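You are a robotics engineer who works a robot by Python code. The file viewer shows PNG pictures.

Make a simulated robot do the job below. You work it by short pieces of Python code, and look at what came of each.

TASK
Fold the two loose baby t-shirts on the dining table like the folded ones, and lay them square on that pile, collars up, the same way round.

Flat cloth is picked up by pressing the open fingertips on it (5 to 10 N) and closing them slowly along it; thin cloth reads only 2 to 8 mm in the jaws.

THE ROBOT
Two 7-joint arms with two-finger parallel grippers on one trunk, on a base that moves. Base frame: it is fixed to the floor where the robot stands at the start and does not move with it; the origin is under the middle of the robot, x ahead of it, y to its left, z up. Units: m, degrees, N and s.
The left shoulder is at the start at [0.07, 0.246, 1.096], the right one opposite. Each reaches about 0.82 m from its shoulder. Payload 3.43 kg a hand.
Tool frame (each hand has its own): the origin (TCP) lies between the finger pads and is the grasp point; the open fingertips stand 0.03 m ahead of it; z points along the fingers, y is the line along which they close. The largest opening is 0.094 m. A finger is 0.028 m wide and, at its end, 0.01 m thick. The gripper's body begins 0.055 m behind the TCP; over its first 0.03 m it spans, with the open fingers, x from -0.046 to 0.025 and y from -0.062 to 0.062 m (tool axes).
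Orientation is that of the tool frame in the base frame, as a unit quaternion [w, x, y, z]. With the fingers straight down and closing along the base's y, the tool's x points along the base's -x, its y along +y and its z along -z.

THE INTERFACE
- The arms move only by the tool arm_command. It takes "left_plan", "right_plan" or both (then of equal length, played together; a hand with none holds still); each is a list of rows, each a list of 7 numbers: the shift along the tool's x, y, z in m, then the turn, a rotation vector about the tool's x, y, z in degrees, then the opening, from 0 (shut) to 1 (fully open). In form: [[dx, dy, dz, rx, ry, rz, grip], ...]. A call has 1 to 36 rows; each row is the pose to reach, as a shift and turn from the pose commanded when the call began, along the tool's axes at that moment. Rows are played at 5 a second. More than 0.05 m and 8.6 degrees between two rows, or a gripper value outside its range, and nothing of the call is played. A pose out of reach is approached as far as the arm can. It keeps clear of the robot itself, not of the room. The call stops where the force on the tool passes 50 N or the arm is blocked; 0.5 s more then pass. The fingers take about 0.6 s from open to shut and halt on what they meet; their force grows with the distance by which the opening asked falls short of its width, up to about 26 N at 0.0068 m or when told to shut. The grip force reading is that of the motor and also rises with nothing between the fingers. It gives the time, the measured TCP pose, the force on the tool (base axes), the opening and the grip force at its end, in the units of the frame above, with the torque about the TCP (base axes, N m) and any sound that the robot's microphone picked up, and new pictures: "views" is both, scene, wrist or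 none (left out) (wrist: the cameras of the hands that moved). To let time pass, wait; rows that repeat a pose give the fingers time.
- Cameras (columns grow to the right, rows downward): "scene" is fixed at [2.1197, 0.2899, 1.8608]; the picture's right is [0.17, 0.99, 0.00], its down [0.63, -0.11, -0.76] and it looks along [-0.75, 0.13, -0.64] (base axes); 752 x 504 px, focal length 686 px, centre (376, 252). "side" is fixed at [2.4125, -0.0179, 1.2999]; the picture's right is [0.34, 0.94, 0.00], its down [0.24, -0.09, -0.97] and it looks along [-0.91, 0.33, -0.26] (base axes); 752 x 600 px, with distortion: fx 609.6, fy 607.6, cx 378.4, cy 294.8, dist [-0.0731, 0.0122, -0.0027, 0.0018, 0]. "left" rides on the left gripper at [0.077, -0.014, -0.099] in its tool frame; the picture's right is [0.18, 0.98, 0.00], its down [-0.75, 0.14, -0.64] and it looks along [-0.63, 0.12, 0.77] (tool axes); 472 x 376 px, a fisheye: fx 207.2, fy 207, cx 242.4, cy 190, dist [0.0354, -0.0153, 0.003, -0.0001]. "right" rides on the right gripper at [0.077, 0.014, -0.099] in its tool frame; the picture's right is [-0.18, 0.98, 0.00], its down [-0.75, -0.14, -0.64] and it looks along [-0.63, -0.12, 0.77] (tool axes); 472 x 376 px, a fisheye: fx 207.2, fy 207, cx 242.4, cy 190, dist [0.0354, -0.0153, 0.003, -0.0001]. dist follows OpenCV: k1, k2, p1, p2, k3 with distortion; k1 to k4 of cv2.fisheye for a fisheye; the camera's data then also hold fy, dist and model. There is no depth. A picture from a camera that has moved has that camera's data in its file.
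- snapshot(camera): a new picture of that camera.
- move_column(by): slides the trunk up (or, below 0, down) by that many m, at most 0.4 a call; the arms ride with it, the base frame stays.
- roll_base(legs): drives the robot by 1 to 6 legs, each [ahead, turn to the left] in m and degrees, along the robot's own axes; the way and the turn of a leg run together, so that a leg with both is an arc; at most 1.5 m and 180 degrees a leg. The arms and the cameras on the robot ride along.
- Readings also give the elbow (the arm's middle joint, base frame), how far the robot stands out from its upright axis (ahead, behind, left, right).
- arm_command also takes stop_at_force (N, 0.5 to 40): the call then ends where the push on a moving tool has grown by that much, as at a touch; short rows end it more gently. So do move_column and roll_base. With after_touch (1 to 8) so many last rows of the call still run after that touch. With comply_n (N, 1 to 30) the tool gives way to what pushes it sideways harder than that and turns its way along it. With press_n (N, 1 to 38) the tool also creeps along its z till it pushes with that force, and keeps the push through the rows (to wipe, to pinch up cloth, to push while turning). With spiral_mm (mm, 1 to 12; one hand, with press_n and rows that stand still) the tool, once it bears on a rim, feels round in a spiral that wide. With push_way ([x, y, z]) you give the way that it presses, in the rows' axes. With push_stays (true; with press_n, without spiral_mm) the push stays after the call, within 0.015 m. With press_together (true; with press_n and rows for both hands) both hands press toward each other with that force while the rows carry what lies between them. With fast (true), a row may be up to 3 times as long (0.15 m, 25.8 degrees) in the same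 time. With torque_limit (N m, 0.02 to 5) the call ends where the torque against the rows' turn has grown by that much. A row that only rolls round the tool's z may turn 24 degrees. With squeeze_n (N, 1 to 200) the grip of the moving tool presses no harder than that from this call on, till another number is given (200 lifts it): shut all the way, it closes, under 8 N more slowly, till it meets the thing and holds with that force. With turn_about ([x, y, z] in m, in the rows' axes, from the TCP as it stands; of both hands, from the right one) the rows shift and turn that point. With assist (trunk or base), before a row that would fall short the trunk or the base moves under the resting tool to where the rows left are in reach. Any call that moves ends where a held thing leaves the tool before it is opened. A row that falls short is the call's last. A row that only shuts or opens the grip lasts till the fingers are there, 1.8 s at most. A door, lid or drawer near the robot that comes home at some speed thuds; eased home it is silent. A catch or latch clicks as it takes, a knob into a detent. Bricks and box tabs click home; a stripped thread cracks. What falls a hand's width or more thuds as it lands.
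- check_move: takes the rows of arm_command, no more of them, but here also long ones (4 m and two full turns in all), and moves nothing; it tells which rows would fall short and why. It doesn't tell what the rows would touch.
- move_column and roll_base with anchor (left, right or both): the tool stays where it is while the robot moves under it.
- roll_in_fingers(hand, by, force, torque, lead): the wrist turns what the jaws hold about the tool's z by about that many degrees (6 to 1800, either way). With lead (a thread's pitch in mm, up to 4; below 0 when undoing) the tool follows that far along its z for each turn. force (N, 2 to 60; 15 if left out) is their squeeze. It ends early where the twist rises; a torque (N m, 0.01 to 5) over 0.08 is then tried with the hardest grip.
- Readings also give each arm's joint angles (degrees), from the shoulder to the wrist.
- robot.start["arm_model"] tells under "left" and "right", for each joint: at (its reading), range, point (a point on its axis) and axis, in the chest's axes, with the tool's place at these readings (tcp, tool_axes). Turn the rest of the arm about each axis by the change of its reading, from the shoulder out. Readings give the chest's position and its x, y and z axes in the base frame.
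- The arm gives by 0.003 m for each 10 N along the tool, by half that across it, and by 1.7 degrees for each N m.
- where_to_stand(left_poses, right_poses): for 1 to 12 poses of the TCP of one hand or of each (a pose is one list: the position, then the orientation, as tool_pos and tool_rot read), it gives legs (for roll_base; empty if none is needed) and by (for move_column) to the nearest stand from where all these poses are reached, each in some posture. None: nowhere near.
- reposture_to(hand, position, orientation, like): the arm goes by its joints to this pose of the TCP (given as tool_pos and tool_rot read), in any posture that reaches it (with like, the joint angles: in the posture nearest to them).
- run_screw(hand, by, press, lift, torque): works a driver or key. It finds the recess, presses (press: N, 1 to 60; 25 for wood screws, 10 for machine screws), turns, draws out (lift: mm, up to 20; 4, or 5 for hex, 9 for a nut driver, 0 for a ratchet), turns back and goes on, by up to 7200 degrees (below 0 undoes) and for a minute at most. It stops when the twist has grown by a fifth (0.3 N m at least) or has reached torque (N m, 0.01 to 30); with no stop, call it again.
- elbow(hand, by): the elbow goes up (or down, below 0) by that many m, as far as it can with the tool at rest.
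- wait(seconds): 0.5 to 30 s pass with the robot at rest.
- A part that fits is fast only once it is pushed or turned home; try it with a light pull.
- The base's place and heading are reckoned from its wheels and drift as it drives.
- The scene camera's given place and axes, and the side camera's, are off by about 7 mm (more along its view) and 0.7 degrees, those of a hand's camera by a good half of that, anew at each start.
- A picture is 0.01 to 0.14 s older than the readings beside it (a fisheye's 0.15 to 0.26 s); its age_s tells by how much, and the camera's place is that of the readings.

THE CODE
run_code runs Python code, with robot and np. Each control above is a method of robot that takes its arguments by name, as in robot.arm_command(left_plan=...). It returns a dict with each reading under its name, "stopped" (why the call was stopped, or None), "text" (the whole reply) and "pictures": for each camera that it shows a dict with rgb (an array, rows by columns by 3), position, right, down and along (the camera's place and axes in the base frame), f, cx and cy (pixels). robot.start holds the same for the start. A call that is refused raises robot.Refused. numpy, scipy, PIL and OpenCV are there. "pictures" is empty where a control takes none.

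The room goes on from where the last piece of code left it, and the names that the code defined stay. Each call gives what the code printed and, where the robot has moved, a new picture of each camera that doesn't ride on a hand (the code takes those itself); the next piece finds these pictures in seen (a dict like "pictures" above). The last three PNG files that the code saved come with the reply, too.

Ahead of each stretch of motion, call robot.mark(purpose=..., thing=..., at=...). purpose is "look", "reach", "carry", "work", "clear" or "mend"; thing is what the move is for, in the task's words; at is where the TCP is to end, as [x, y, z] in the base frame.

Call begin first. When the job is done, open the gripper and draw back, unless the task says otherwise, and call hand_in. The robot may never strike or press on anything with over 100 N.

Request:
begin()

```text
The code runs in /workdir/runs/start0.
clock: 0.0
left_tool_pos: [0.4454, 0.2588, 1.0194]
left_tool_rot: [0.0, 0.0, 1.0, 0.0]
left_contact_force: [0.0, 0.0, 0.0]
left_ft_torque: [0.0, 0.0, 0.0]
left_grip_width: 0.0941
left_grasp_force: 0.0
left_joint angles: [150.7, 52.6, 38.6, 113.8, -30.1, -96.2, 71.8]
left_elbow: [0.184, 0.465, 1.251]
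right_tool_pos: [0.3794, -0.1881, 1.0824]
right_tool_rot: [-0.001, 0.0, 1.0, 0.001]
right_contact_force: [0.0, 0.0, 0.0]
right_ft_torque: [0.0, 0.0, 0.0]
right_grip_width: 0.0941
right_grasp_force: 0.0
right_joint angles: [153.3, 50.8, 53.5, 121.1, 95.8, 106.0, -156.9]
right_elbow: [0.176, -0.456, 1.268]
trunk travel left (down, up): [-0.676, 0.164]
robot x, y, heading: [0.0014, -0.0005, 0.1]
stands out: [0.5, 0.27, 0.54, 0.53]
chest position: [0.0002, 0.0001, 1.0962]
chest axes: [[1.0, 0.0, -0.0001], [0.0, 1.0, -0.0001], [0.0001, 0.0001, 1.0]]
at 0 s; pictures: scene, side
```

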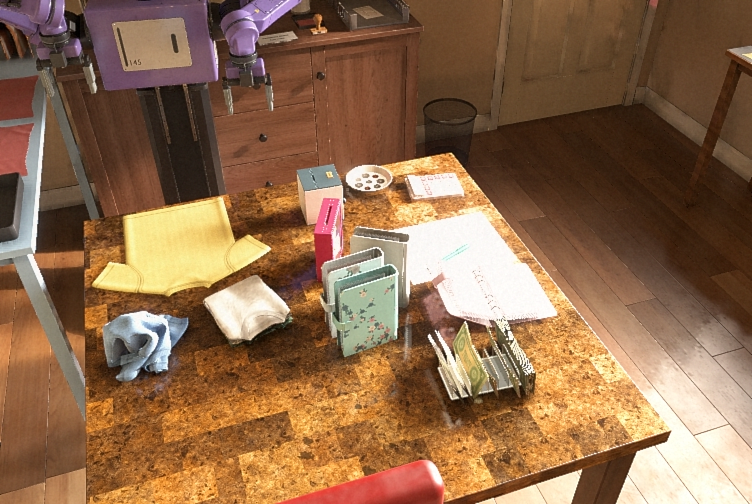

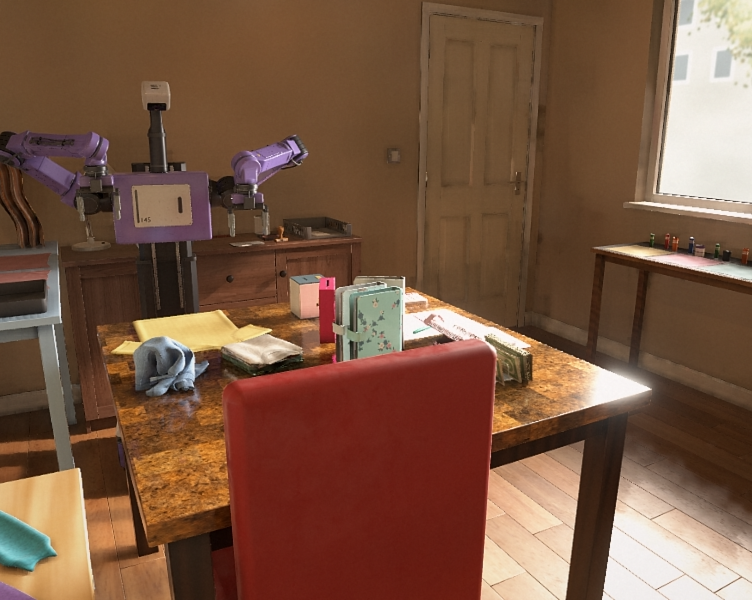

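```python
from PIL import Image
import cv2, json
print(robot.start.keys())
print({k:(v if k not in('pictures',) else list(v.keys())) for k,v in robot.start.items() if k!='text'})
P=robot.start['pictures']
for k,v in P.items(): print(k,{a:b for a,b in v.items() if a!='rgb'})
def crop(p,box,s,name):
    im=Image.fromarray(p['rgb']).crop(box); im=im.resize((int(im.width*s),int(im.height*s)),Image.BICUBIC); im.save(name)
crop(P['scene'],(70,170,350,400),4,'a.png')
L=robot.snapshot(camera='left'); R=robot.snapshot(camera='right')
print(L.keys())
```

```text
dict_keys(['stopped', 'text', 'clock', 'left_tool_pos', 'left_tool_rot', 'left_contact_force', 'left_ft_torque', 'left_grip_width', 'left_grasp_force', 'left_joint angles', 'left_elbow', 'right_tool_pos', 'right_tool_rot', 'right_contact_force', 'right_ft_torque', 'right_grip_width', 'right_grasp_force', 'right_joint angles', 'right_elbow', 'trunk travel left (down, up)', 'robot x, y, heading', 'stands out', 'chest position', 'chest axes', 'pictures', 'arm_model'])
{'stopped': None, 'clock': 0.0, 'left_tool_pos': [0.4454, 0.2588, 1.0194], 'left_tool_rot': [0.0, 0.0, 1.0, 0.0], 'left_contact_force': [0.0, 0.0, 0.0], 'left_ft_torque': [0.0, 0.0, 0.0], 'left_grip_width': 0.0941, 'left_grasp_force': 0.0, 'left_joint angles': [150.7, 52.6, 38.6, 113.8, -30.1, -96.2, 71.8], 'left_elbow': [0.184, 0.465, 1.251], 'right_tool_pos': [0.3794, -0.1881, 1.0824], 'right_tool_rot': [-0.001, 0.0, 1.0, 0.001], 'right_contact_force': [0.0, 0.0, 0.0], 'right_ft_torque': [0.0, 0.0, 0.0], 'right_grip_width': 0.0941, 'right_grasp_force': 0.0, 'right_joint angles': [153.3, 50.8, 53.5, 121.1, 95.8, 106.0, -156.9], 'right_elbow': [0.176, -0.456, 1.268], 'trunk travel left (down, up)': [-0.676, 0.164], 'robot x, y, heading': [0.0014, -0.0005, 0.1],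 'stands out': [0.5, 0.27, 0.54, 0.53], 'chest position': [0.0002, 0.0001, 1.0962], 'chest axes': [[1.0, 0.0, -0.0001], [0.0, 1.0, -0.0001], [0.0001, 0.0001, 1.0]], 'pictures': ['scene', 'right', 'left', 'side'], 'arm_model': {'left': {'at': [150.65, 52.56, 38.62, 113.81, -30.07, -96.24, 71.77], 'range': [[-66.0, 170.0], [-23.0, 147.0], [-147.0, 147.0], [2.0, 144.0], [-164.0, 164.0], [-164.0, 164.0], [-172.0, 172.0]], 'point': [[0.0698, 0.177, 0.0001], [0.0698, 0.2462, 0.0001], [0.0957, 0.3151, 0.0461], [0.1835, 0.4648, 0.155], [0.2802, 0.4103, 0.1519], [0.4451, 0.2585, 0.1135], [0.4451, 0.2585, 0.0585]], 'axis': [[0.0, -1.0, -0.0001], [-0.8717, 0.0, 0.49], [-0.2979, -0.7939, -0.53], [0.2401, 0.4751, -0.8466], [-0.725, 0.6677, 0.169], [-0.8227, -0.2708, 0.4999], [-0.0001, -0.0007, 1.0]], 'slides': [False, False, False, False, False, False, False], 'tcp': [0.4452, 0.2586, -0.0765], 'tool_axes': [[-1.0, 0.0006, -0.0001], [0.0006, 1.0, 0.0007], [0.0001, 0.0007, -1.0]]}, 'right': {'at': [153.3, 50.85, 53.49, 121.06, 95.81, 105.98, -156.88], 'range': [[-66.0, 170.0], [-23.0, 147.0], [-147.0, 147.0], [2.0, 144.0], [-164.0, 164.0], [-164.0, 164.0], [-172.0, 172.0]], 'point': [[0.0698, -0.1772, 0.0001], [0.0698, -0.2464, 0.0001], [0.0945, -0.3137, 0.049], [0.176, -0.4559, 0.172], [0.2544, -0.3785, 0.1861], [0.3792, -0.1886, 0.1764], [0.3792, -0.1885, 0.1214]], 'axis': [[0.0, -1.0, -0.0001], [0.8935, 0.0, -0.4492], [0.2836, -0.7756, 0.564], [-0.5109, 0.3756, 0.7733], [0.5489, 0.8348, -0.0428], [-0.3402, 0.7972, -0.4987], [-0.0007, 0.0016, -1.0]], 'slides': [False, False, False, False, False, False, False], 'tcp': [0.3791, -0.1883, -0.0136], 'tool_axes': [[-1.0, 0.0002, 0.0007], [0.0002, 1.0, 0.0016], [-0.0007, 0.0016, -1.0]]}}}
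scene {'position': array([2.1197, 0.2899, 1.8608]), 'right': array([0.1719, 0.9851, 0.    ]), 'down': array([ 0.6348, -0.1107, -0.7647]), 'along': array([-0.7533,  0.1314, -0.6444]), 'f': 686.3, 'cx': 376.0, 'cy': 252.0, 'age_s': 0.1}
right {'position': array([ 0.3019, -0.1737,  1.1814]), 'right': array([1.854e-01, 9.827e-01, 1.000e-04]), 'down': array([ 0.7542, -0.1424,  0.6411]), 'along': array([ 0.63  , -0.1188, -0.7675]), 'f': 207.2, 'cx': 242.4, 'cy': 190.0, 'fy': 207.0, 'dist': array([ 0.0354, -0.0153,  0.003 , -0.0001]), 'model': 'fisheye', 'age_s': 0.249}
left {'position': array([0.3686, 0.2437, 1.1183]), 'right': array([-1.823e-01,  9.832e-01, -8.000e-04]), 'down': array([0.754 , 0.1404, 0.6417]), 'along': array([ 0.6311,  0.1164, -0.767 ]), 'f': 207.2, 'cx': 242.4, 'cy': 190.0, 'fy': 207.0, 'dist': array([ 0.0354, -0.0153,  0.003 , -0.0001]), 'model': 'fisheye', 'age_s': 0.178}
side {'position': array([ 2.4125, -0.0179,  1.2999]), 'right': array([0.3385, 0.941 , 0.    ]), 'down': array([ 0.2437, -0.0877, -0.9659]), 'along': array([-0.9089,  0.3269, -0.259 ]), 'f': 609.6, 'cx': 378.4, 'cy': 294.8, 'fy': 607.6, 'dist': array([-0.0731,  0.0122, -0.0027,  0.0018,  0.    ]), 'model': 'radial', 'age_s': 0.073}
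dict_keys(['stopped', 'text', 'taken', 'pictures'])
at 0 s; pictures: a.png
```

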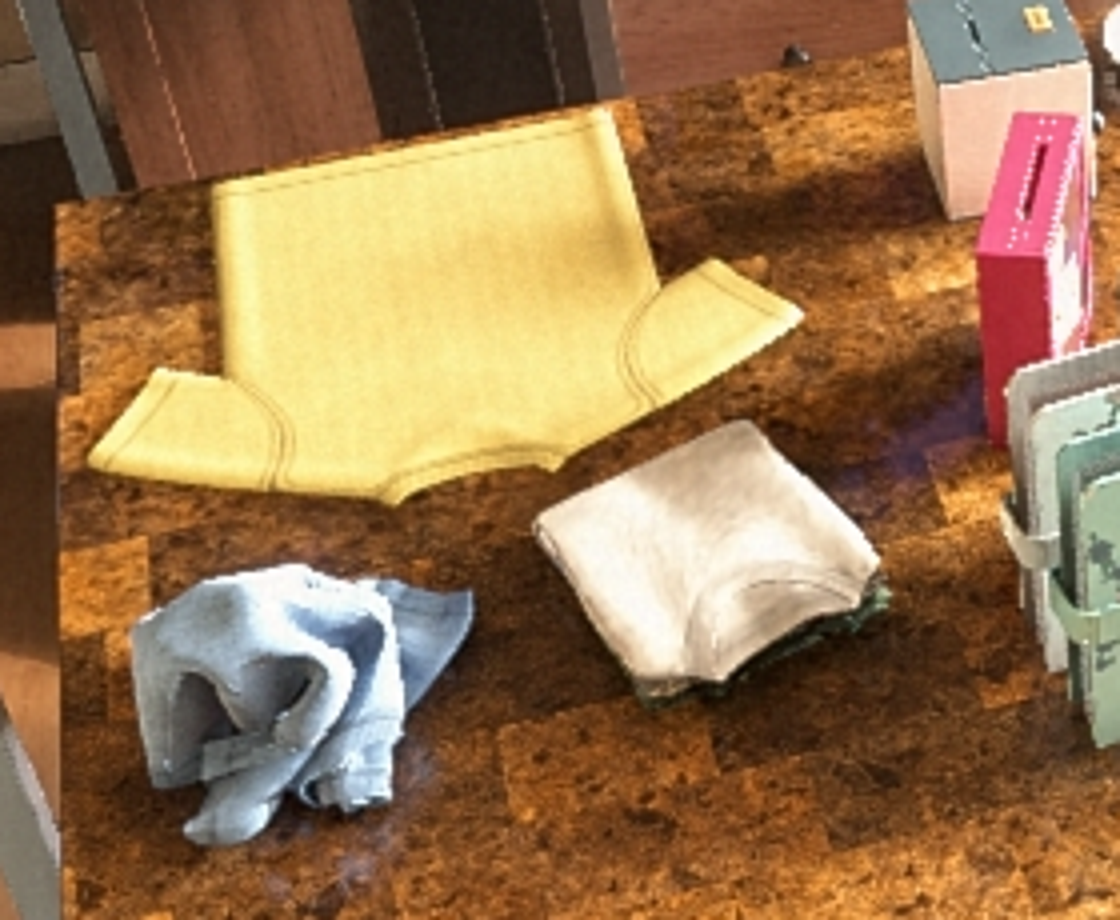

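```python
def sv(p,name,s=2,box=None):
    im=Image.fromarray(p['rgb'])
    if box: im=im.crop(box)
    im.resize((int(im.width*s),int(im.height*s)),Image.BICUBIC).save(name)
sv(L['pictures']['left'],'l.png',2.5); sv(R['pictures']['right'],'r.png',2.5)
sv(P['side'],'s.png',5,(90,290,340,420))
```

```text
at 0 s; pictures: l.png, r.png, s.png
```

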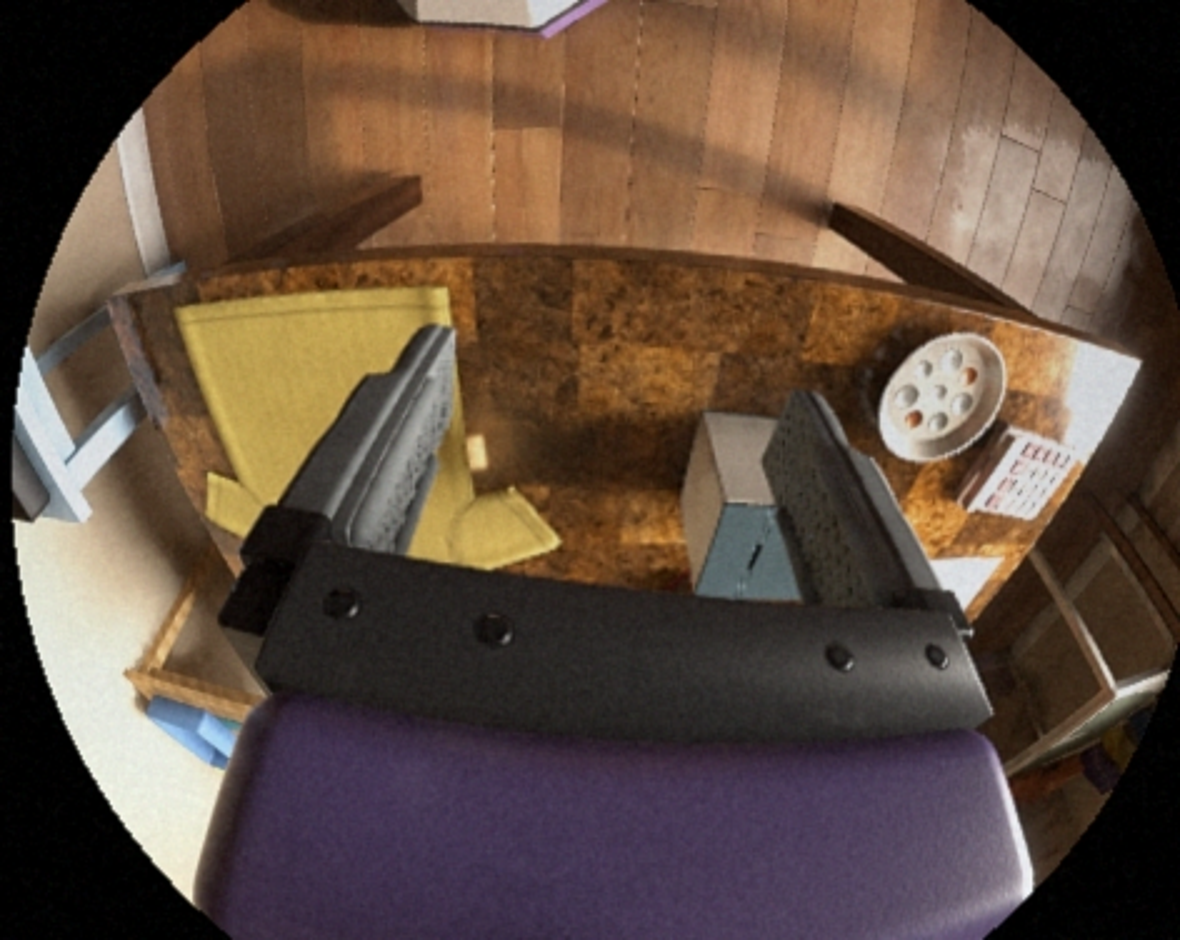

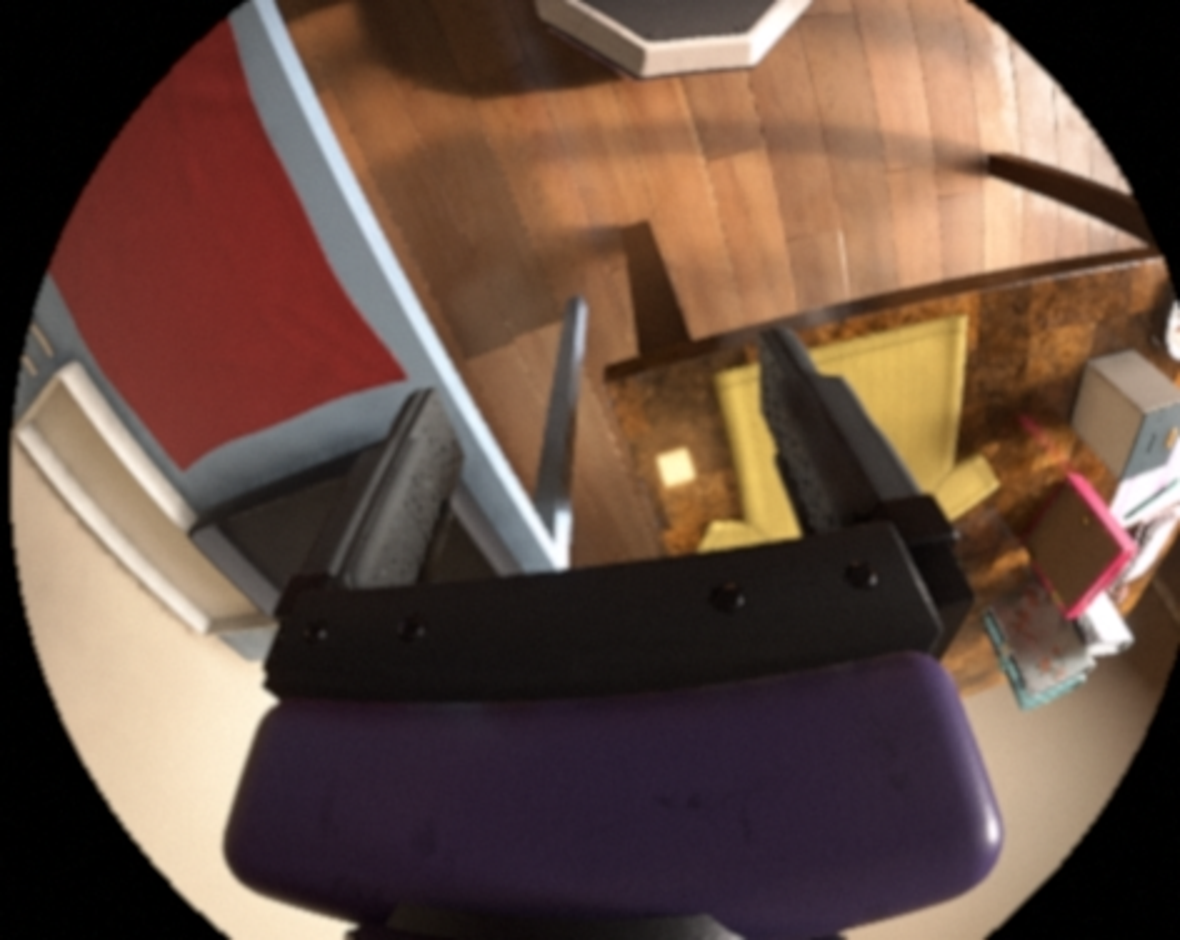

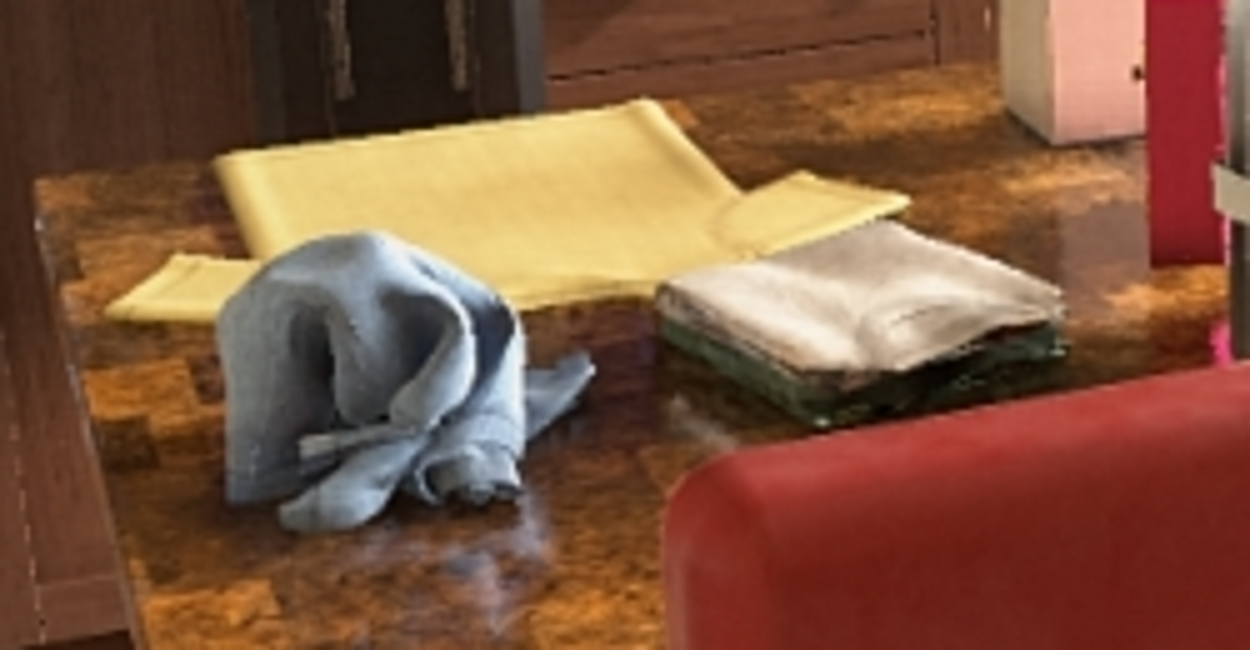

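```python
def ray(p,u,v):
    m=p.get('model'); fx=p['f']; fy=p.get('fy',fx)
    K=np.array([[fx,0,p['cx']],[0,fy,p['cy']],[0,0,1.]])
    pt=np.array([[[u,v]]],float)
    if m=='fisheye':
        x=(u-p['cx'])/fx; y=(v-p['cy'])/fy; td=np.hypot(x,y); th=td; k=p['dist']
        for i in range(30): th=td/(1+k[0]*th**2+k[1]*th**4+k[2]*th**6+k[3]*th**8)
        d=np.array([x/max(td,1e-9)*np.sin(th),y/max(td,1e-9)*np.sin(th),np.cos(th)])
    elif m=='radial':
        q=cv2.undistortPoints(pt,K,np.array(p['dist']))[0,0]; d=np.array([q[0],q[1],1])
    else: d=np.array([(u-p['cx'])/fx,(v-p['cy'])/fy,1])
    w=d[0]*np.array(p['right'])+d[1]*np.array(p['down'])+d[2]*np.array(p['along'])
    return np.array(p['position']),w/np.linalg.norm(w)
def proj(p,X):
    X=np.asarray(X,float); D=X-np.array(p['position'])
    a=D@np.array(p['right']); b=D@np.array(p['down']); c=D@np.array(p['along'])
    m=p.get('model'); fx=p['f']; fy=p.get('fy',fx)
    if m=='fisheye':
        r=np.hypot(a,b); th=np.arctan2(r,c); k=p['dist']
        td=th*(1+k[0]*th**2+k[1]*th**4+k[2]*th**6+k[3]*th**8)
        x=a/np.maximum(r,1e-9)*td; y=b/np.maximum(r,1e-9)*td
    else:
        x=a/c; y=b/c
        if m=='radial':
            k1,k2,p1,p2,k3=p['dist']; r2=x*x+y*y; g=1+k1*r2+k2*r2**2+k3*r2**3
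            x,y=x*g+2*p1*x*y+p2*(r2+2*x*x), y*g+p1*(r2+2*y*y)+2*p2*x*y
    return np.stack([fx*x+p['cx'],fy*y+p['cy']],-1)
def onz(p,u,v,z):
    o,d=ray(p,u,v); return o+d*(z-o[2])/d[2]
def tri(obs):
    A=np.zeros((3,3));b=np.zeros(3); rs=[ray(*o) for o in obs]
    for o,d in rs:
        M=np.eye(3)-np.outer(d,d);A+=M;b+=M@o
    X=np.linalg.solve(A,b)
    return X,[round(float(np.linalg.norm(np.cross(X-o,d))),4) for o,d in rs]
sc=P['scene'];sd=P['side'];l0=L['pictures']['left'];r0=R['pictures']['right']
def S(u,v): return (sc,70+u/4,170+v/4)
def D(u,v): return (sd,90+u/5,290+v/5)
def Lp(u,v): return (l0,u/2.5,v/2.5)
def Rp(u,v): return (r0,u/2.5,v/2.5)
print('hemL',tri([S(610,108),D(648,99),Lp(447,288),Rp(968,316)]))
print('hemR',tri([S(215,184),D(215,158),Lp(177,308),Rp(714,374)]))
print('slvL',tri([S(803,315),D(910,201),Lp(560,544),Rp(999,484)]))
print('slvL2',tri([S(716,260),D(805,171),Lp(512,487),Rp(984,455)]))
print('tablecorner',tri([S(56,205),D(34,180),Lp(108,297),Rp(607,377)]))
print('tablecorner2',tri([(sc,454,152),Lp(1141,360)]))
print('tablecorner3',tri([(sc,670,431),(sd,651,389)]))
```

```text
hemL (array([0.51320105, 0.14204462, 0.75572058]), [0.0071, 0.0107, 0.008, 0.0092])
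hemR (array([ 0.55041403, -0.12284311,  0.75102615]), [0.0053, 0.0073, 0.003, 0.0066])
slvL (array([0.76353335, 0.26177609, 0.75597102]), [0.0065, 0.0086, 0.0074, 0.0078])
slvL2 (array([0.69899241, 0.21015895, 0.75815213]), [0.0077, 0.0067, 0.0051, 0.0101])
tablecorner (array([ 0.54225396, -0.22722807,  0.74393346]), [0.0079, 0.0078, 0.0034, 0.0095])
tablecorner2 (array([0.39589625, 0.83456762, 0.75794405]), [0.0088, 0.0088])
tablecorner3 (array([1.43789233, 0.98694156, 0.74049798]), [0.001, 0.001])
at 0 s; pictures: none, as the robot has not moved
```

```python
def ortho(p,z,xr=(0.4,1.3),yr=(-0.35,0.55),res=0.001,grid=0.05,name=None):
    # picture: up = +x, left = +y
    xs=np.arange(xr[1],xr[0],-res); ys=np.arange(yr[1],yr[0],-res)
    X,Y=np.meshgrid(xs,ys,indexing='ij')
    W=np.stack([X,Y,np.full_like(X,z)],-1)
    uv=proj(p,W).astype(np.float32)
    im=cv2.remap(np.ascontiguousarray(p['rgb']),uv[...,0],uv[...,1],cv2.INTER_CUBIC)
    if grid:
        ov=im.copy()
        for x in np.arange(np.ceil(xr[0]/grid)*grid,xr[1],grid):
            r=int(round((xr[1]-x)/res)); cv2.line(ov,(0,r),(im.shape[1],r),(0,255,255),1)
        for y in np.arange(np.ceil(yr[0]/grid)*grid,yr[1],grid):
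            c=int(round((yr[1]-y)/res)); cv2.line(ov,(c,0),(c,im.shape[0]),(0,255,255),1)
        im=cv2.addWeighted(ov,0.3,im,0.7,0)
        for x in np.arange(np.ceil(xr[0]/grid)*grid,xr[1],grid):
            r=int(round((xr[1]-x)/res)); cv2.putText(im,'%.2f'%x,(2,r-2),0,0.42,(255,255,255),1)
        for y in np.arange(np.ceil(yr[0]/grid)*grid,yr[1],grid):
            c=int(round((yr[1]-y)/res)); cv2.putText(im,'%.2f'%y,(c-14,12),0,0.4,(255,255,255),1)
    if name: Image.fromarray(im).save(name)
    return im
ortho(sc,0.752,name='o.png',res=0.0008);
ortho(sc,0.785,xr=(0.75,1.1),yr=(-0.05,0.35),res=0.0004,name='o2.png');
ortho(l0,0.752,name='o3.png',xr=(0.4,0.9),yr=(-0.35,0.55),res=0.0008);
```

```text
at 0 s; pictures: o.png, o2.png, o3.png
```

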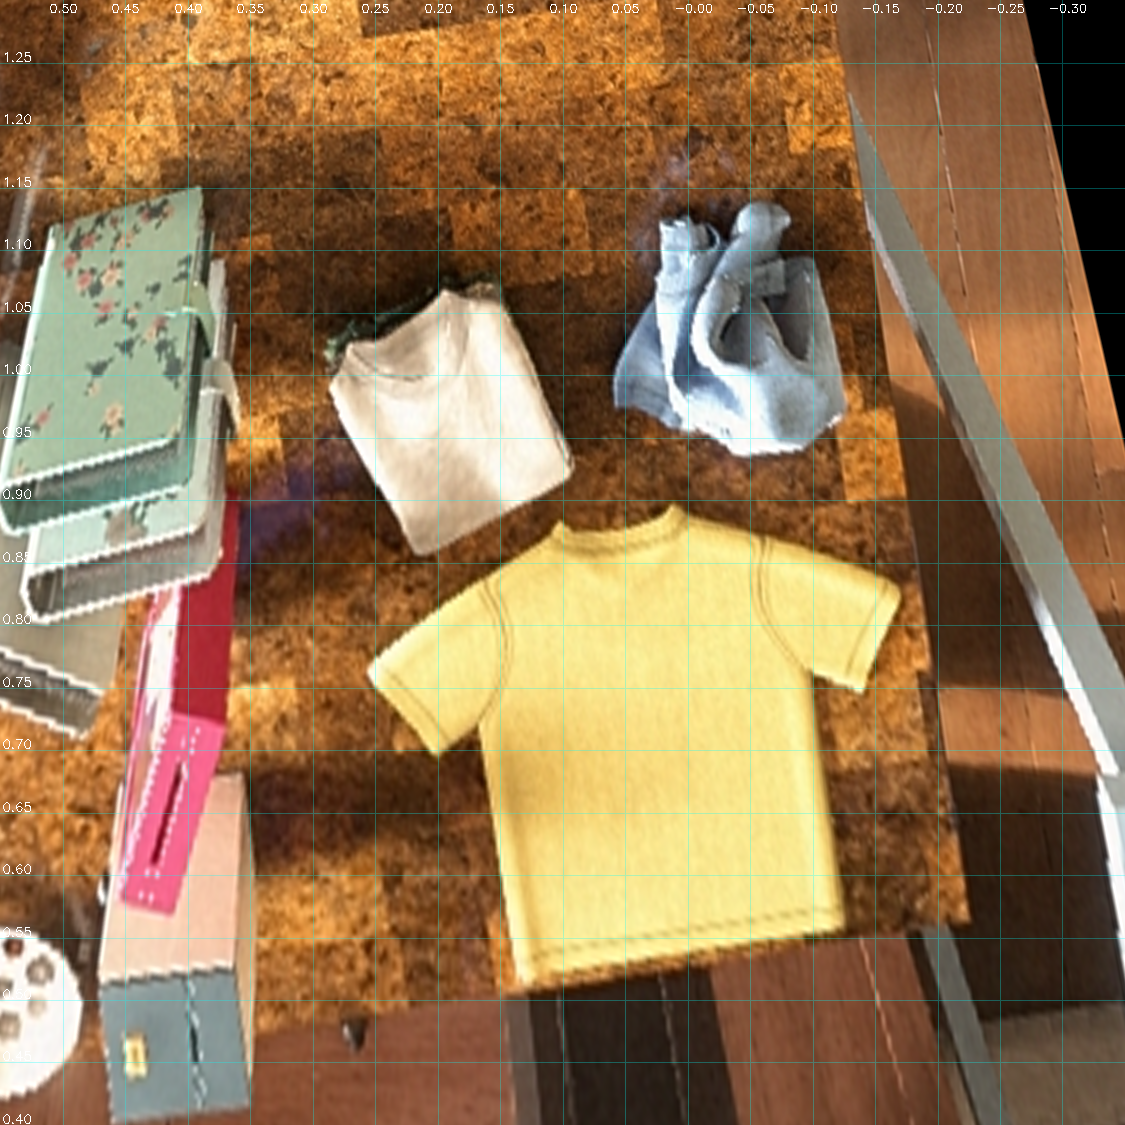

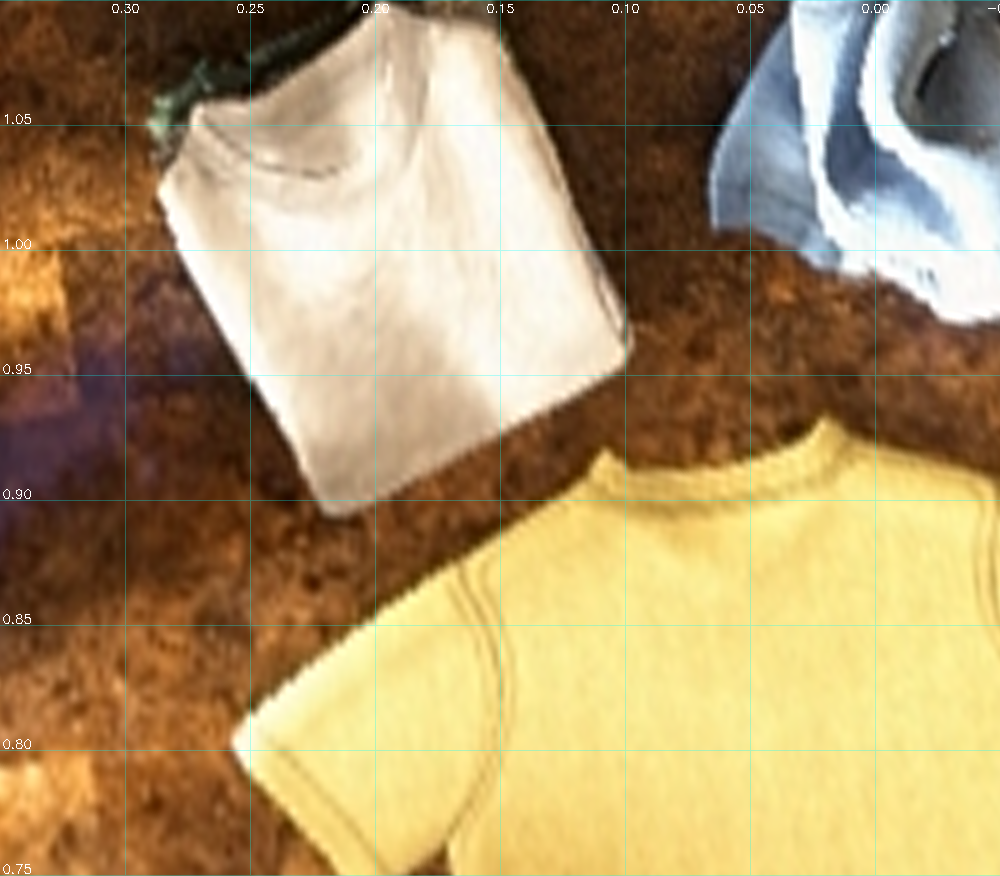

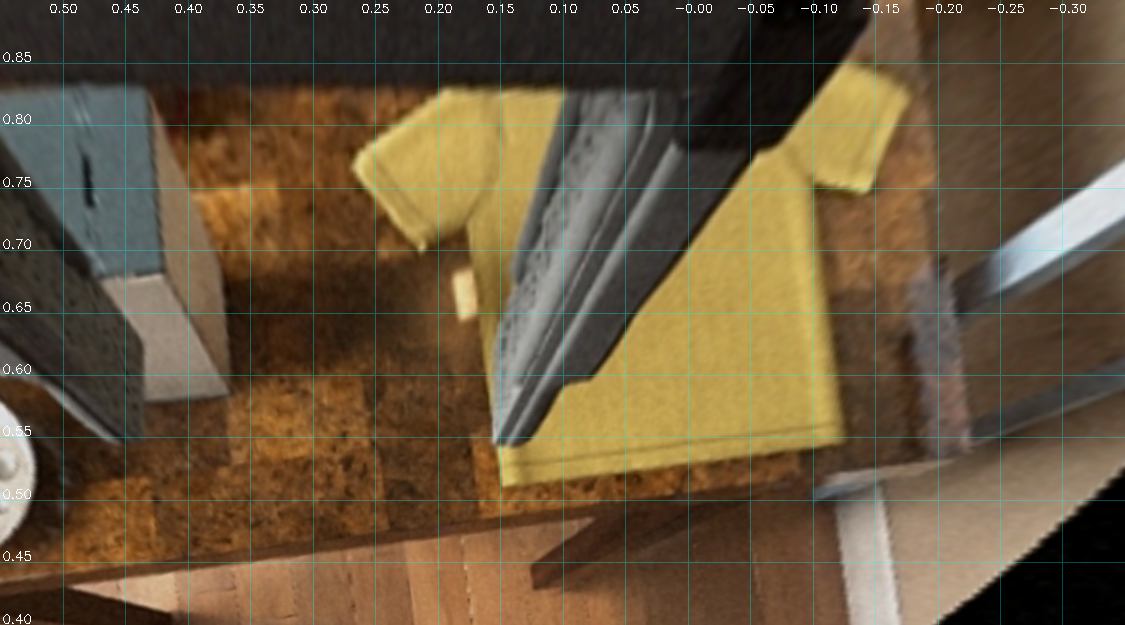

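```python
import time
print('leg R foot',onz(*Rp(622,226),0),onz(*Rp(648,220),0),onz(*Lp(420,178),0),onz(*Lp(421,205),0))
print('leg L foot',onz(*Rp(990,156),0),onz(*Lp(833,204),0))
print('blue leg foot',onz(*Rp(578,298),0),onz(*Lp(182,264),0), onz(sd,68,470,0))
print('base',tri([Rp(753,66),Lp(545,30)]))
for z in (0.1,0.2,0.3): print(z,onz(*Rp(753,66),z),onz(*Rp(643,76),z),onz(*Rp(540,15),z),onz(*Lp(545,30),z),onz(*Lp(415,22),z))
print('blue table corner',tri([Rp(563,562),(sc,34,249),(sd,61,313)]))
sv(sc,'a.png',4,(0,0,300,230)); sv(sd,'b.png',3,(0,70,330,480))
print(json.dumps(robot.where_to_stand(left_poses=[[0.55,0.12,0.78,0,0,1,0],[0.87,0.12,0.78,0,0,1,0],[1.0,0.2,0.95,0,0,1,0]],right_poses=[[0.55,-0.1,0.78,0,0,1,0],[0.87,-0.1,0.78,0,0,1,0]]),default=str)[:1500])
```

```text
leg R foot [ 0.565834   -0.18702165  0.        ] [ 0.56178424 -0.12750398  0.        ] [ 0.55821089 -0.12023285  0.        ] [ 0.61832524 -0.11442007  0.        ]
leg L foot [0.44468292 0.75666323 0.        ] [0.44166181 0.75865075 0.        ]
blue leg foot [ 0.71981338 -0.320193    0.        ] [ 0.78114289 -0.81376914  0.        ] [ 0.00140452 -0.47695601  0.        ]
base (array([0.24468727, 0.1134614 , 0.12796272]), [0.005, 0.005])
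0.1 [0.2482267  0.11993435 0.1       ] [ 0.24651686 -0.09274182  0.1       ] [ 0.08632797 -0.25602448  0.1       ] [0.23607989 0.11072471 0.1       ] [ 0.23400569 -0.12787906  0.1       ]
0.2 [0.25319001 0.09278118 0.2       ] [ 0.25163829 -0.10022824  0.2       ] [ 0.1062625  -0.24841171  0.2       ] [0.24909375 0.12378326 0.2       ] [ 0.24722324 -0.09138892  0.2       ]
0.3 [0.25815333 0.06562801 0.3       ] [ 0.25675972 -0.10771466  0.3       ] [ 0.12619703 -0.24079894  0.3       ] [0.2621076  0.13684182 0.3       ] [ 0.26044079 -0.05489878  0.3       ]
blue table corner (array([ 0.72154283, -0.29868072,  0.8222943 ]), [0.0098, 0.0211, 0.0245])
{"stopped": null, "text": "legs: [[0.0, 26.6], [0.5031, 0.0], [0.0, -41.6]]\nby: 0.1", "legs": [[0.0, 26.6], [0.5031, 0.0], [0.0, -41.6]], "by": 0.1, "pictures": {}}
at 0 s; pictures: scene, side, a.png, b.png
```

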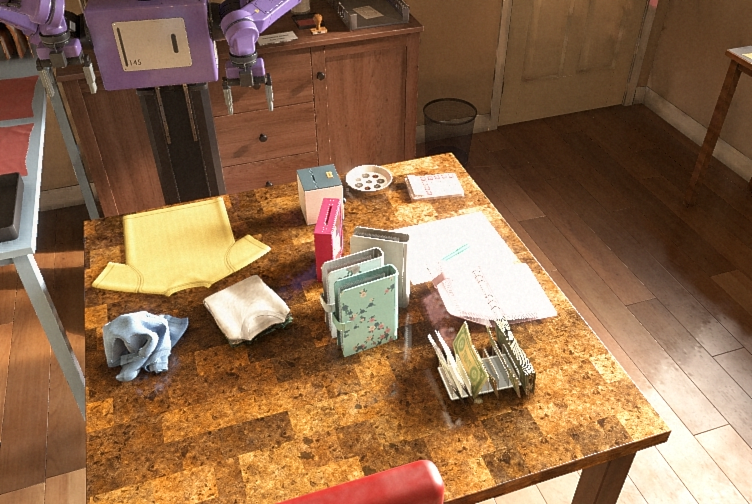

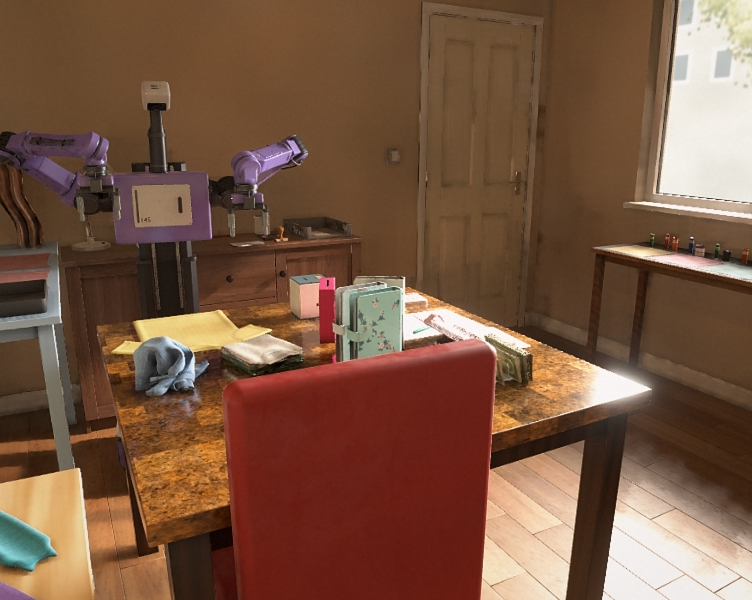

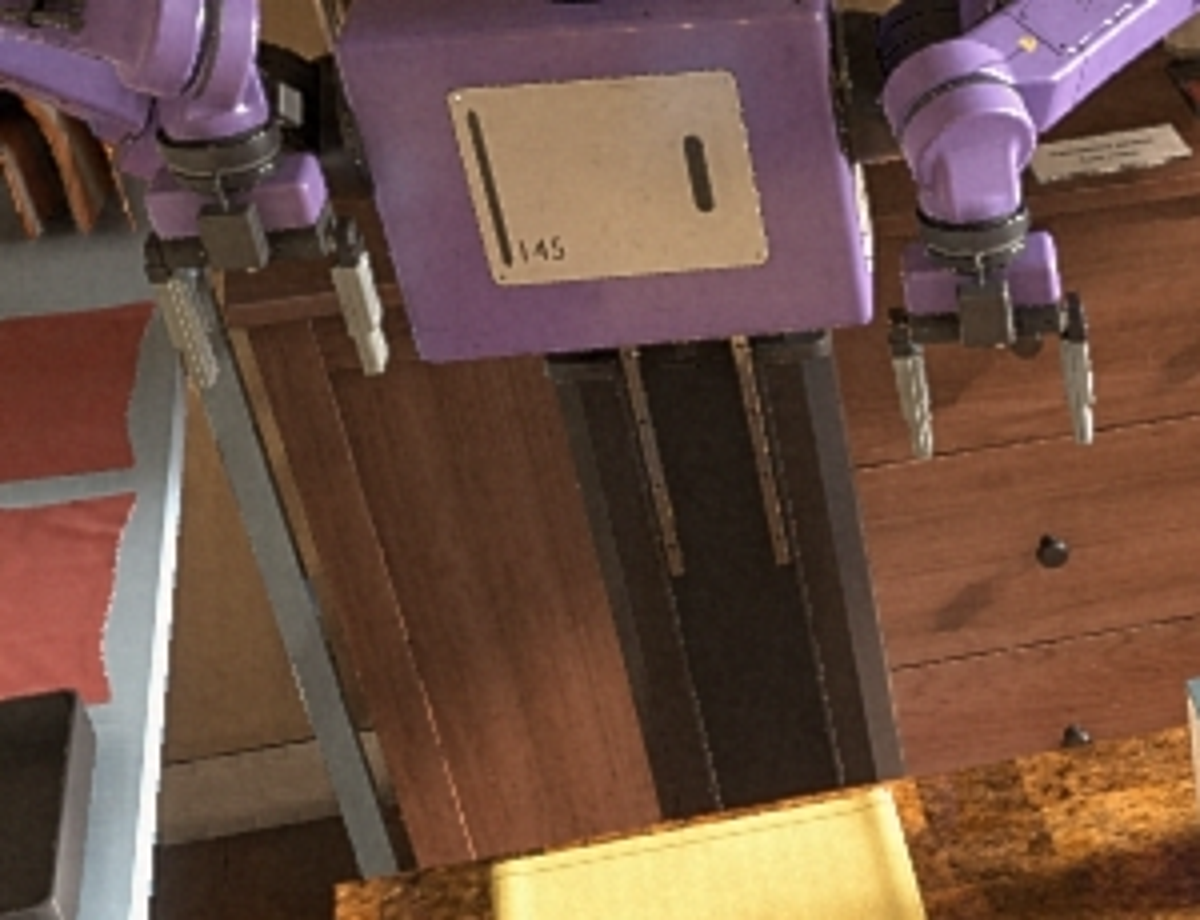

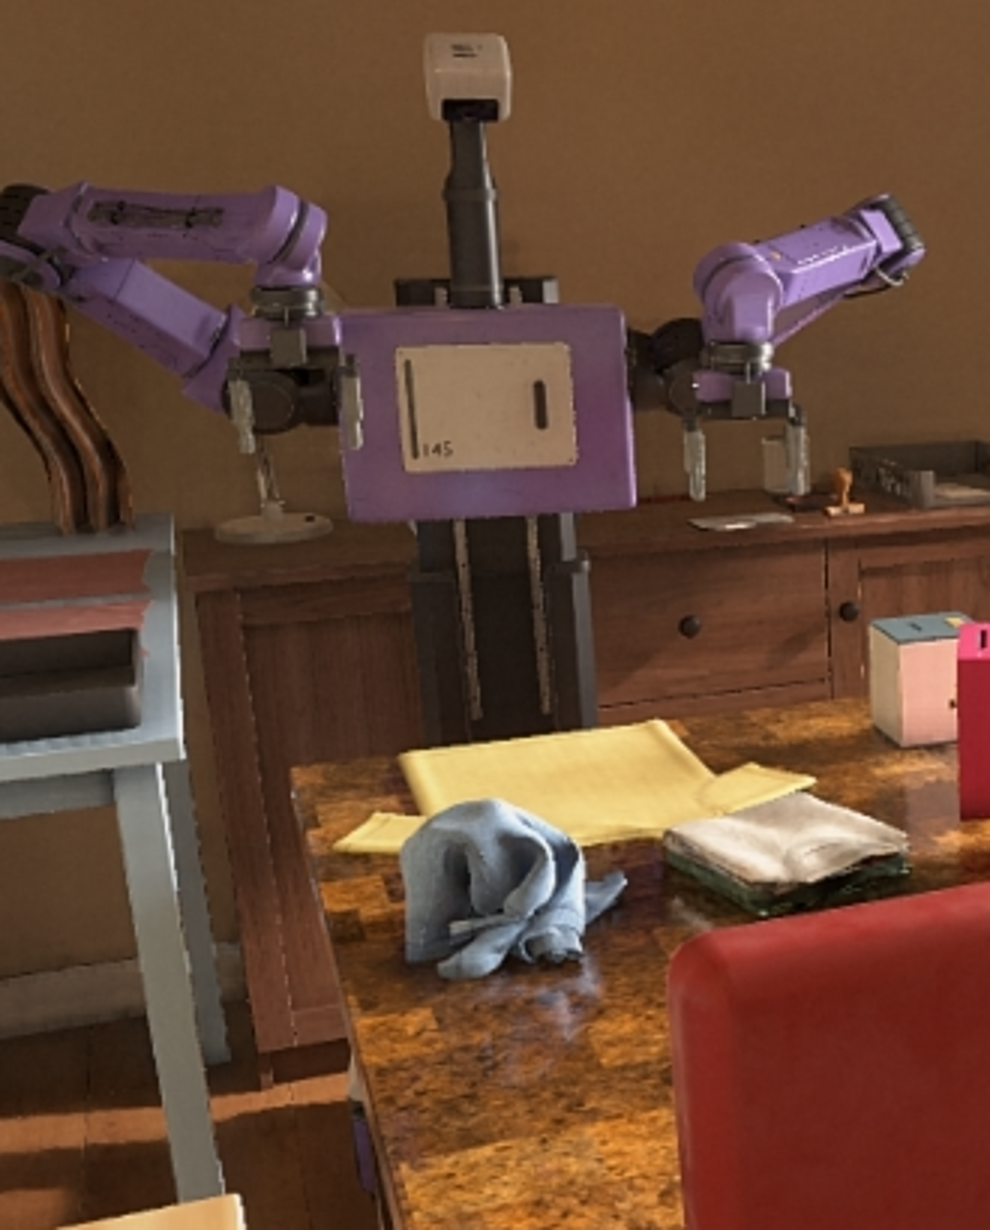

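```python
from scipy.spatial.transform import Rotation as Rot
from scipy.optimize import least_squares
def q2R(q): return Rot.from_quat([q[1],q[2],q[3],q[0]])
def tips(r,h):
    p=np.array(r[h+'_tool_pos']);M=q2R(r[h+'_tool_rot']).as_matrix();w=r[h+'_grip_width']/2+0.005
    return p+0.03*M[:,2]-w*M[:,1],p+0.03*M[:,2]+w*M[:,1]
st=robot.start
for h in('left','right'):
    for t in tips(st,h): print(h,t,proj(sc,t)*4,(proj(sd,t)-[0,70])*3)
# show corners at high zoom
def tiles(lst,name,half=12,s=12):
    ims=[]
    for p,u,v in lst:
        M=np.array([[1/s,0,u-half-0.5+0.5/s],[0,1/s,v-half-0.5+0.5/s]])
        im=cv2.warpAffine(np.ascontiguousarray(p['rgb']),M,(2*half*s,2*half*s),flags=cv2.INTER_CUBIC|cv2.WARP_INVERSE_MAP)
        c=half*s; cv2.drawMarker(im,(c,c),(255,0,0),cv2.MARKER_CROSS,14,1); ims.append(im)
    while len(ims)%4: ims.append(np.zeros_like(ims[0]))
    Image.fromarray(np.vstack([np.hstack(ims[i:i+4]) for i in range(0,len(ims),4)])).save(name)
tiles([(sc,922/4,456/4),(sc,1084/4,443/4),(sc,205/4,388/4),(sc,374/4,373/4),(sd,697/3,70+498/3),(sd,798/3,70+492/3),(sd,246/3,70+450/3),(sd,354/3,70+447/3)],'a.png')
tiles([S(610,108),D(648,99),Lp(447,288),Rp(968,316),S(215,184),D(215,158),Lp(177,308),Rp(714,374),S(803,315),D(910,201),Lp(560,544),Rp(999,484),S(56,205),D(34,180),Lp(108,297),Rp(607,377)],'b.png')
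```

```text
left [0.4454  0.20675 0.9894 ] [943.82021827 421.21733563] [709.52881791 488.04482209]
left [0.4454  0.31085 0.9894 ] [1102.22863532  408.2847411 ] [806.4283751  482.63663777]
right [ 0.3793399  -0.2400899   1.05229602] [224.74406475 341.55319626] [260.76120994 442.88505929]
right [ 0.3793401  -0.1359901   1.05250422] [393.0196965  328.57660466] [367.17950219 437.47597935]
at 0 s; pictures: a.png, b.png
```

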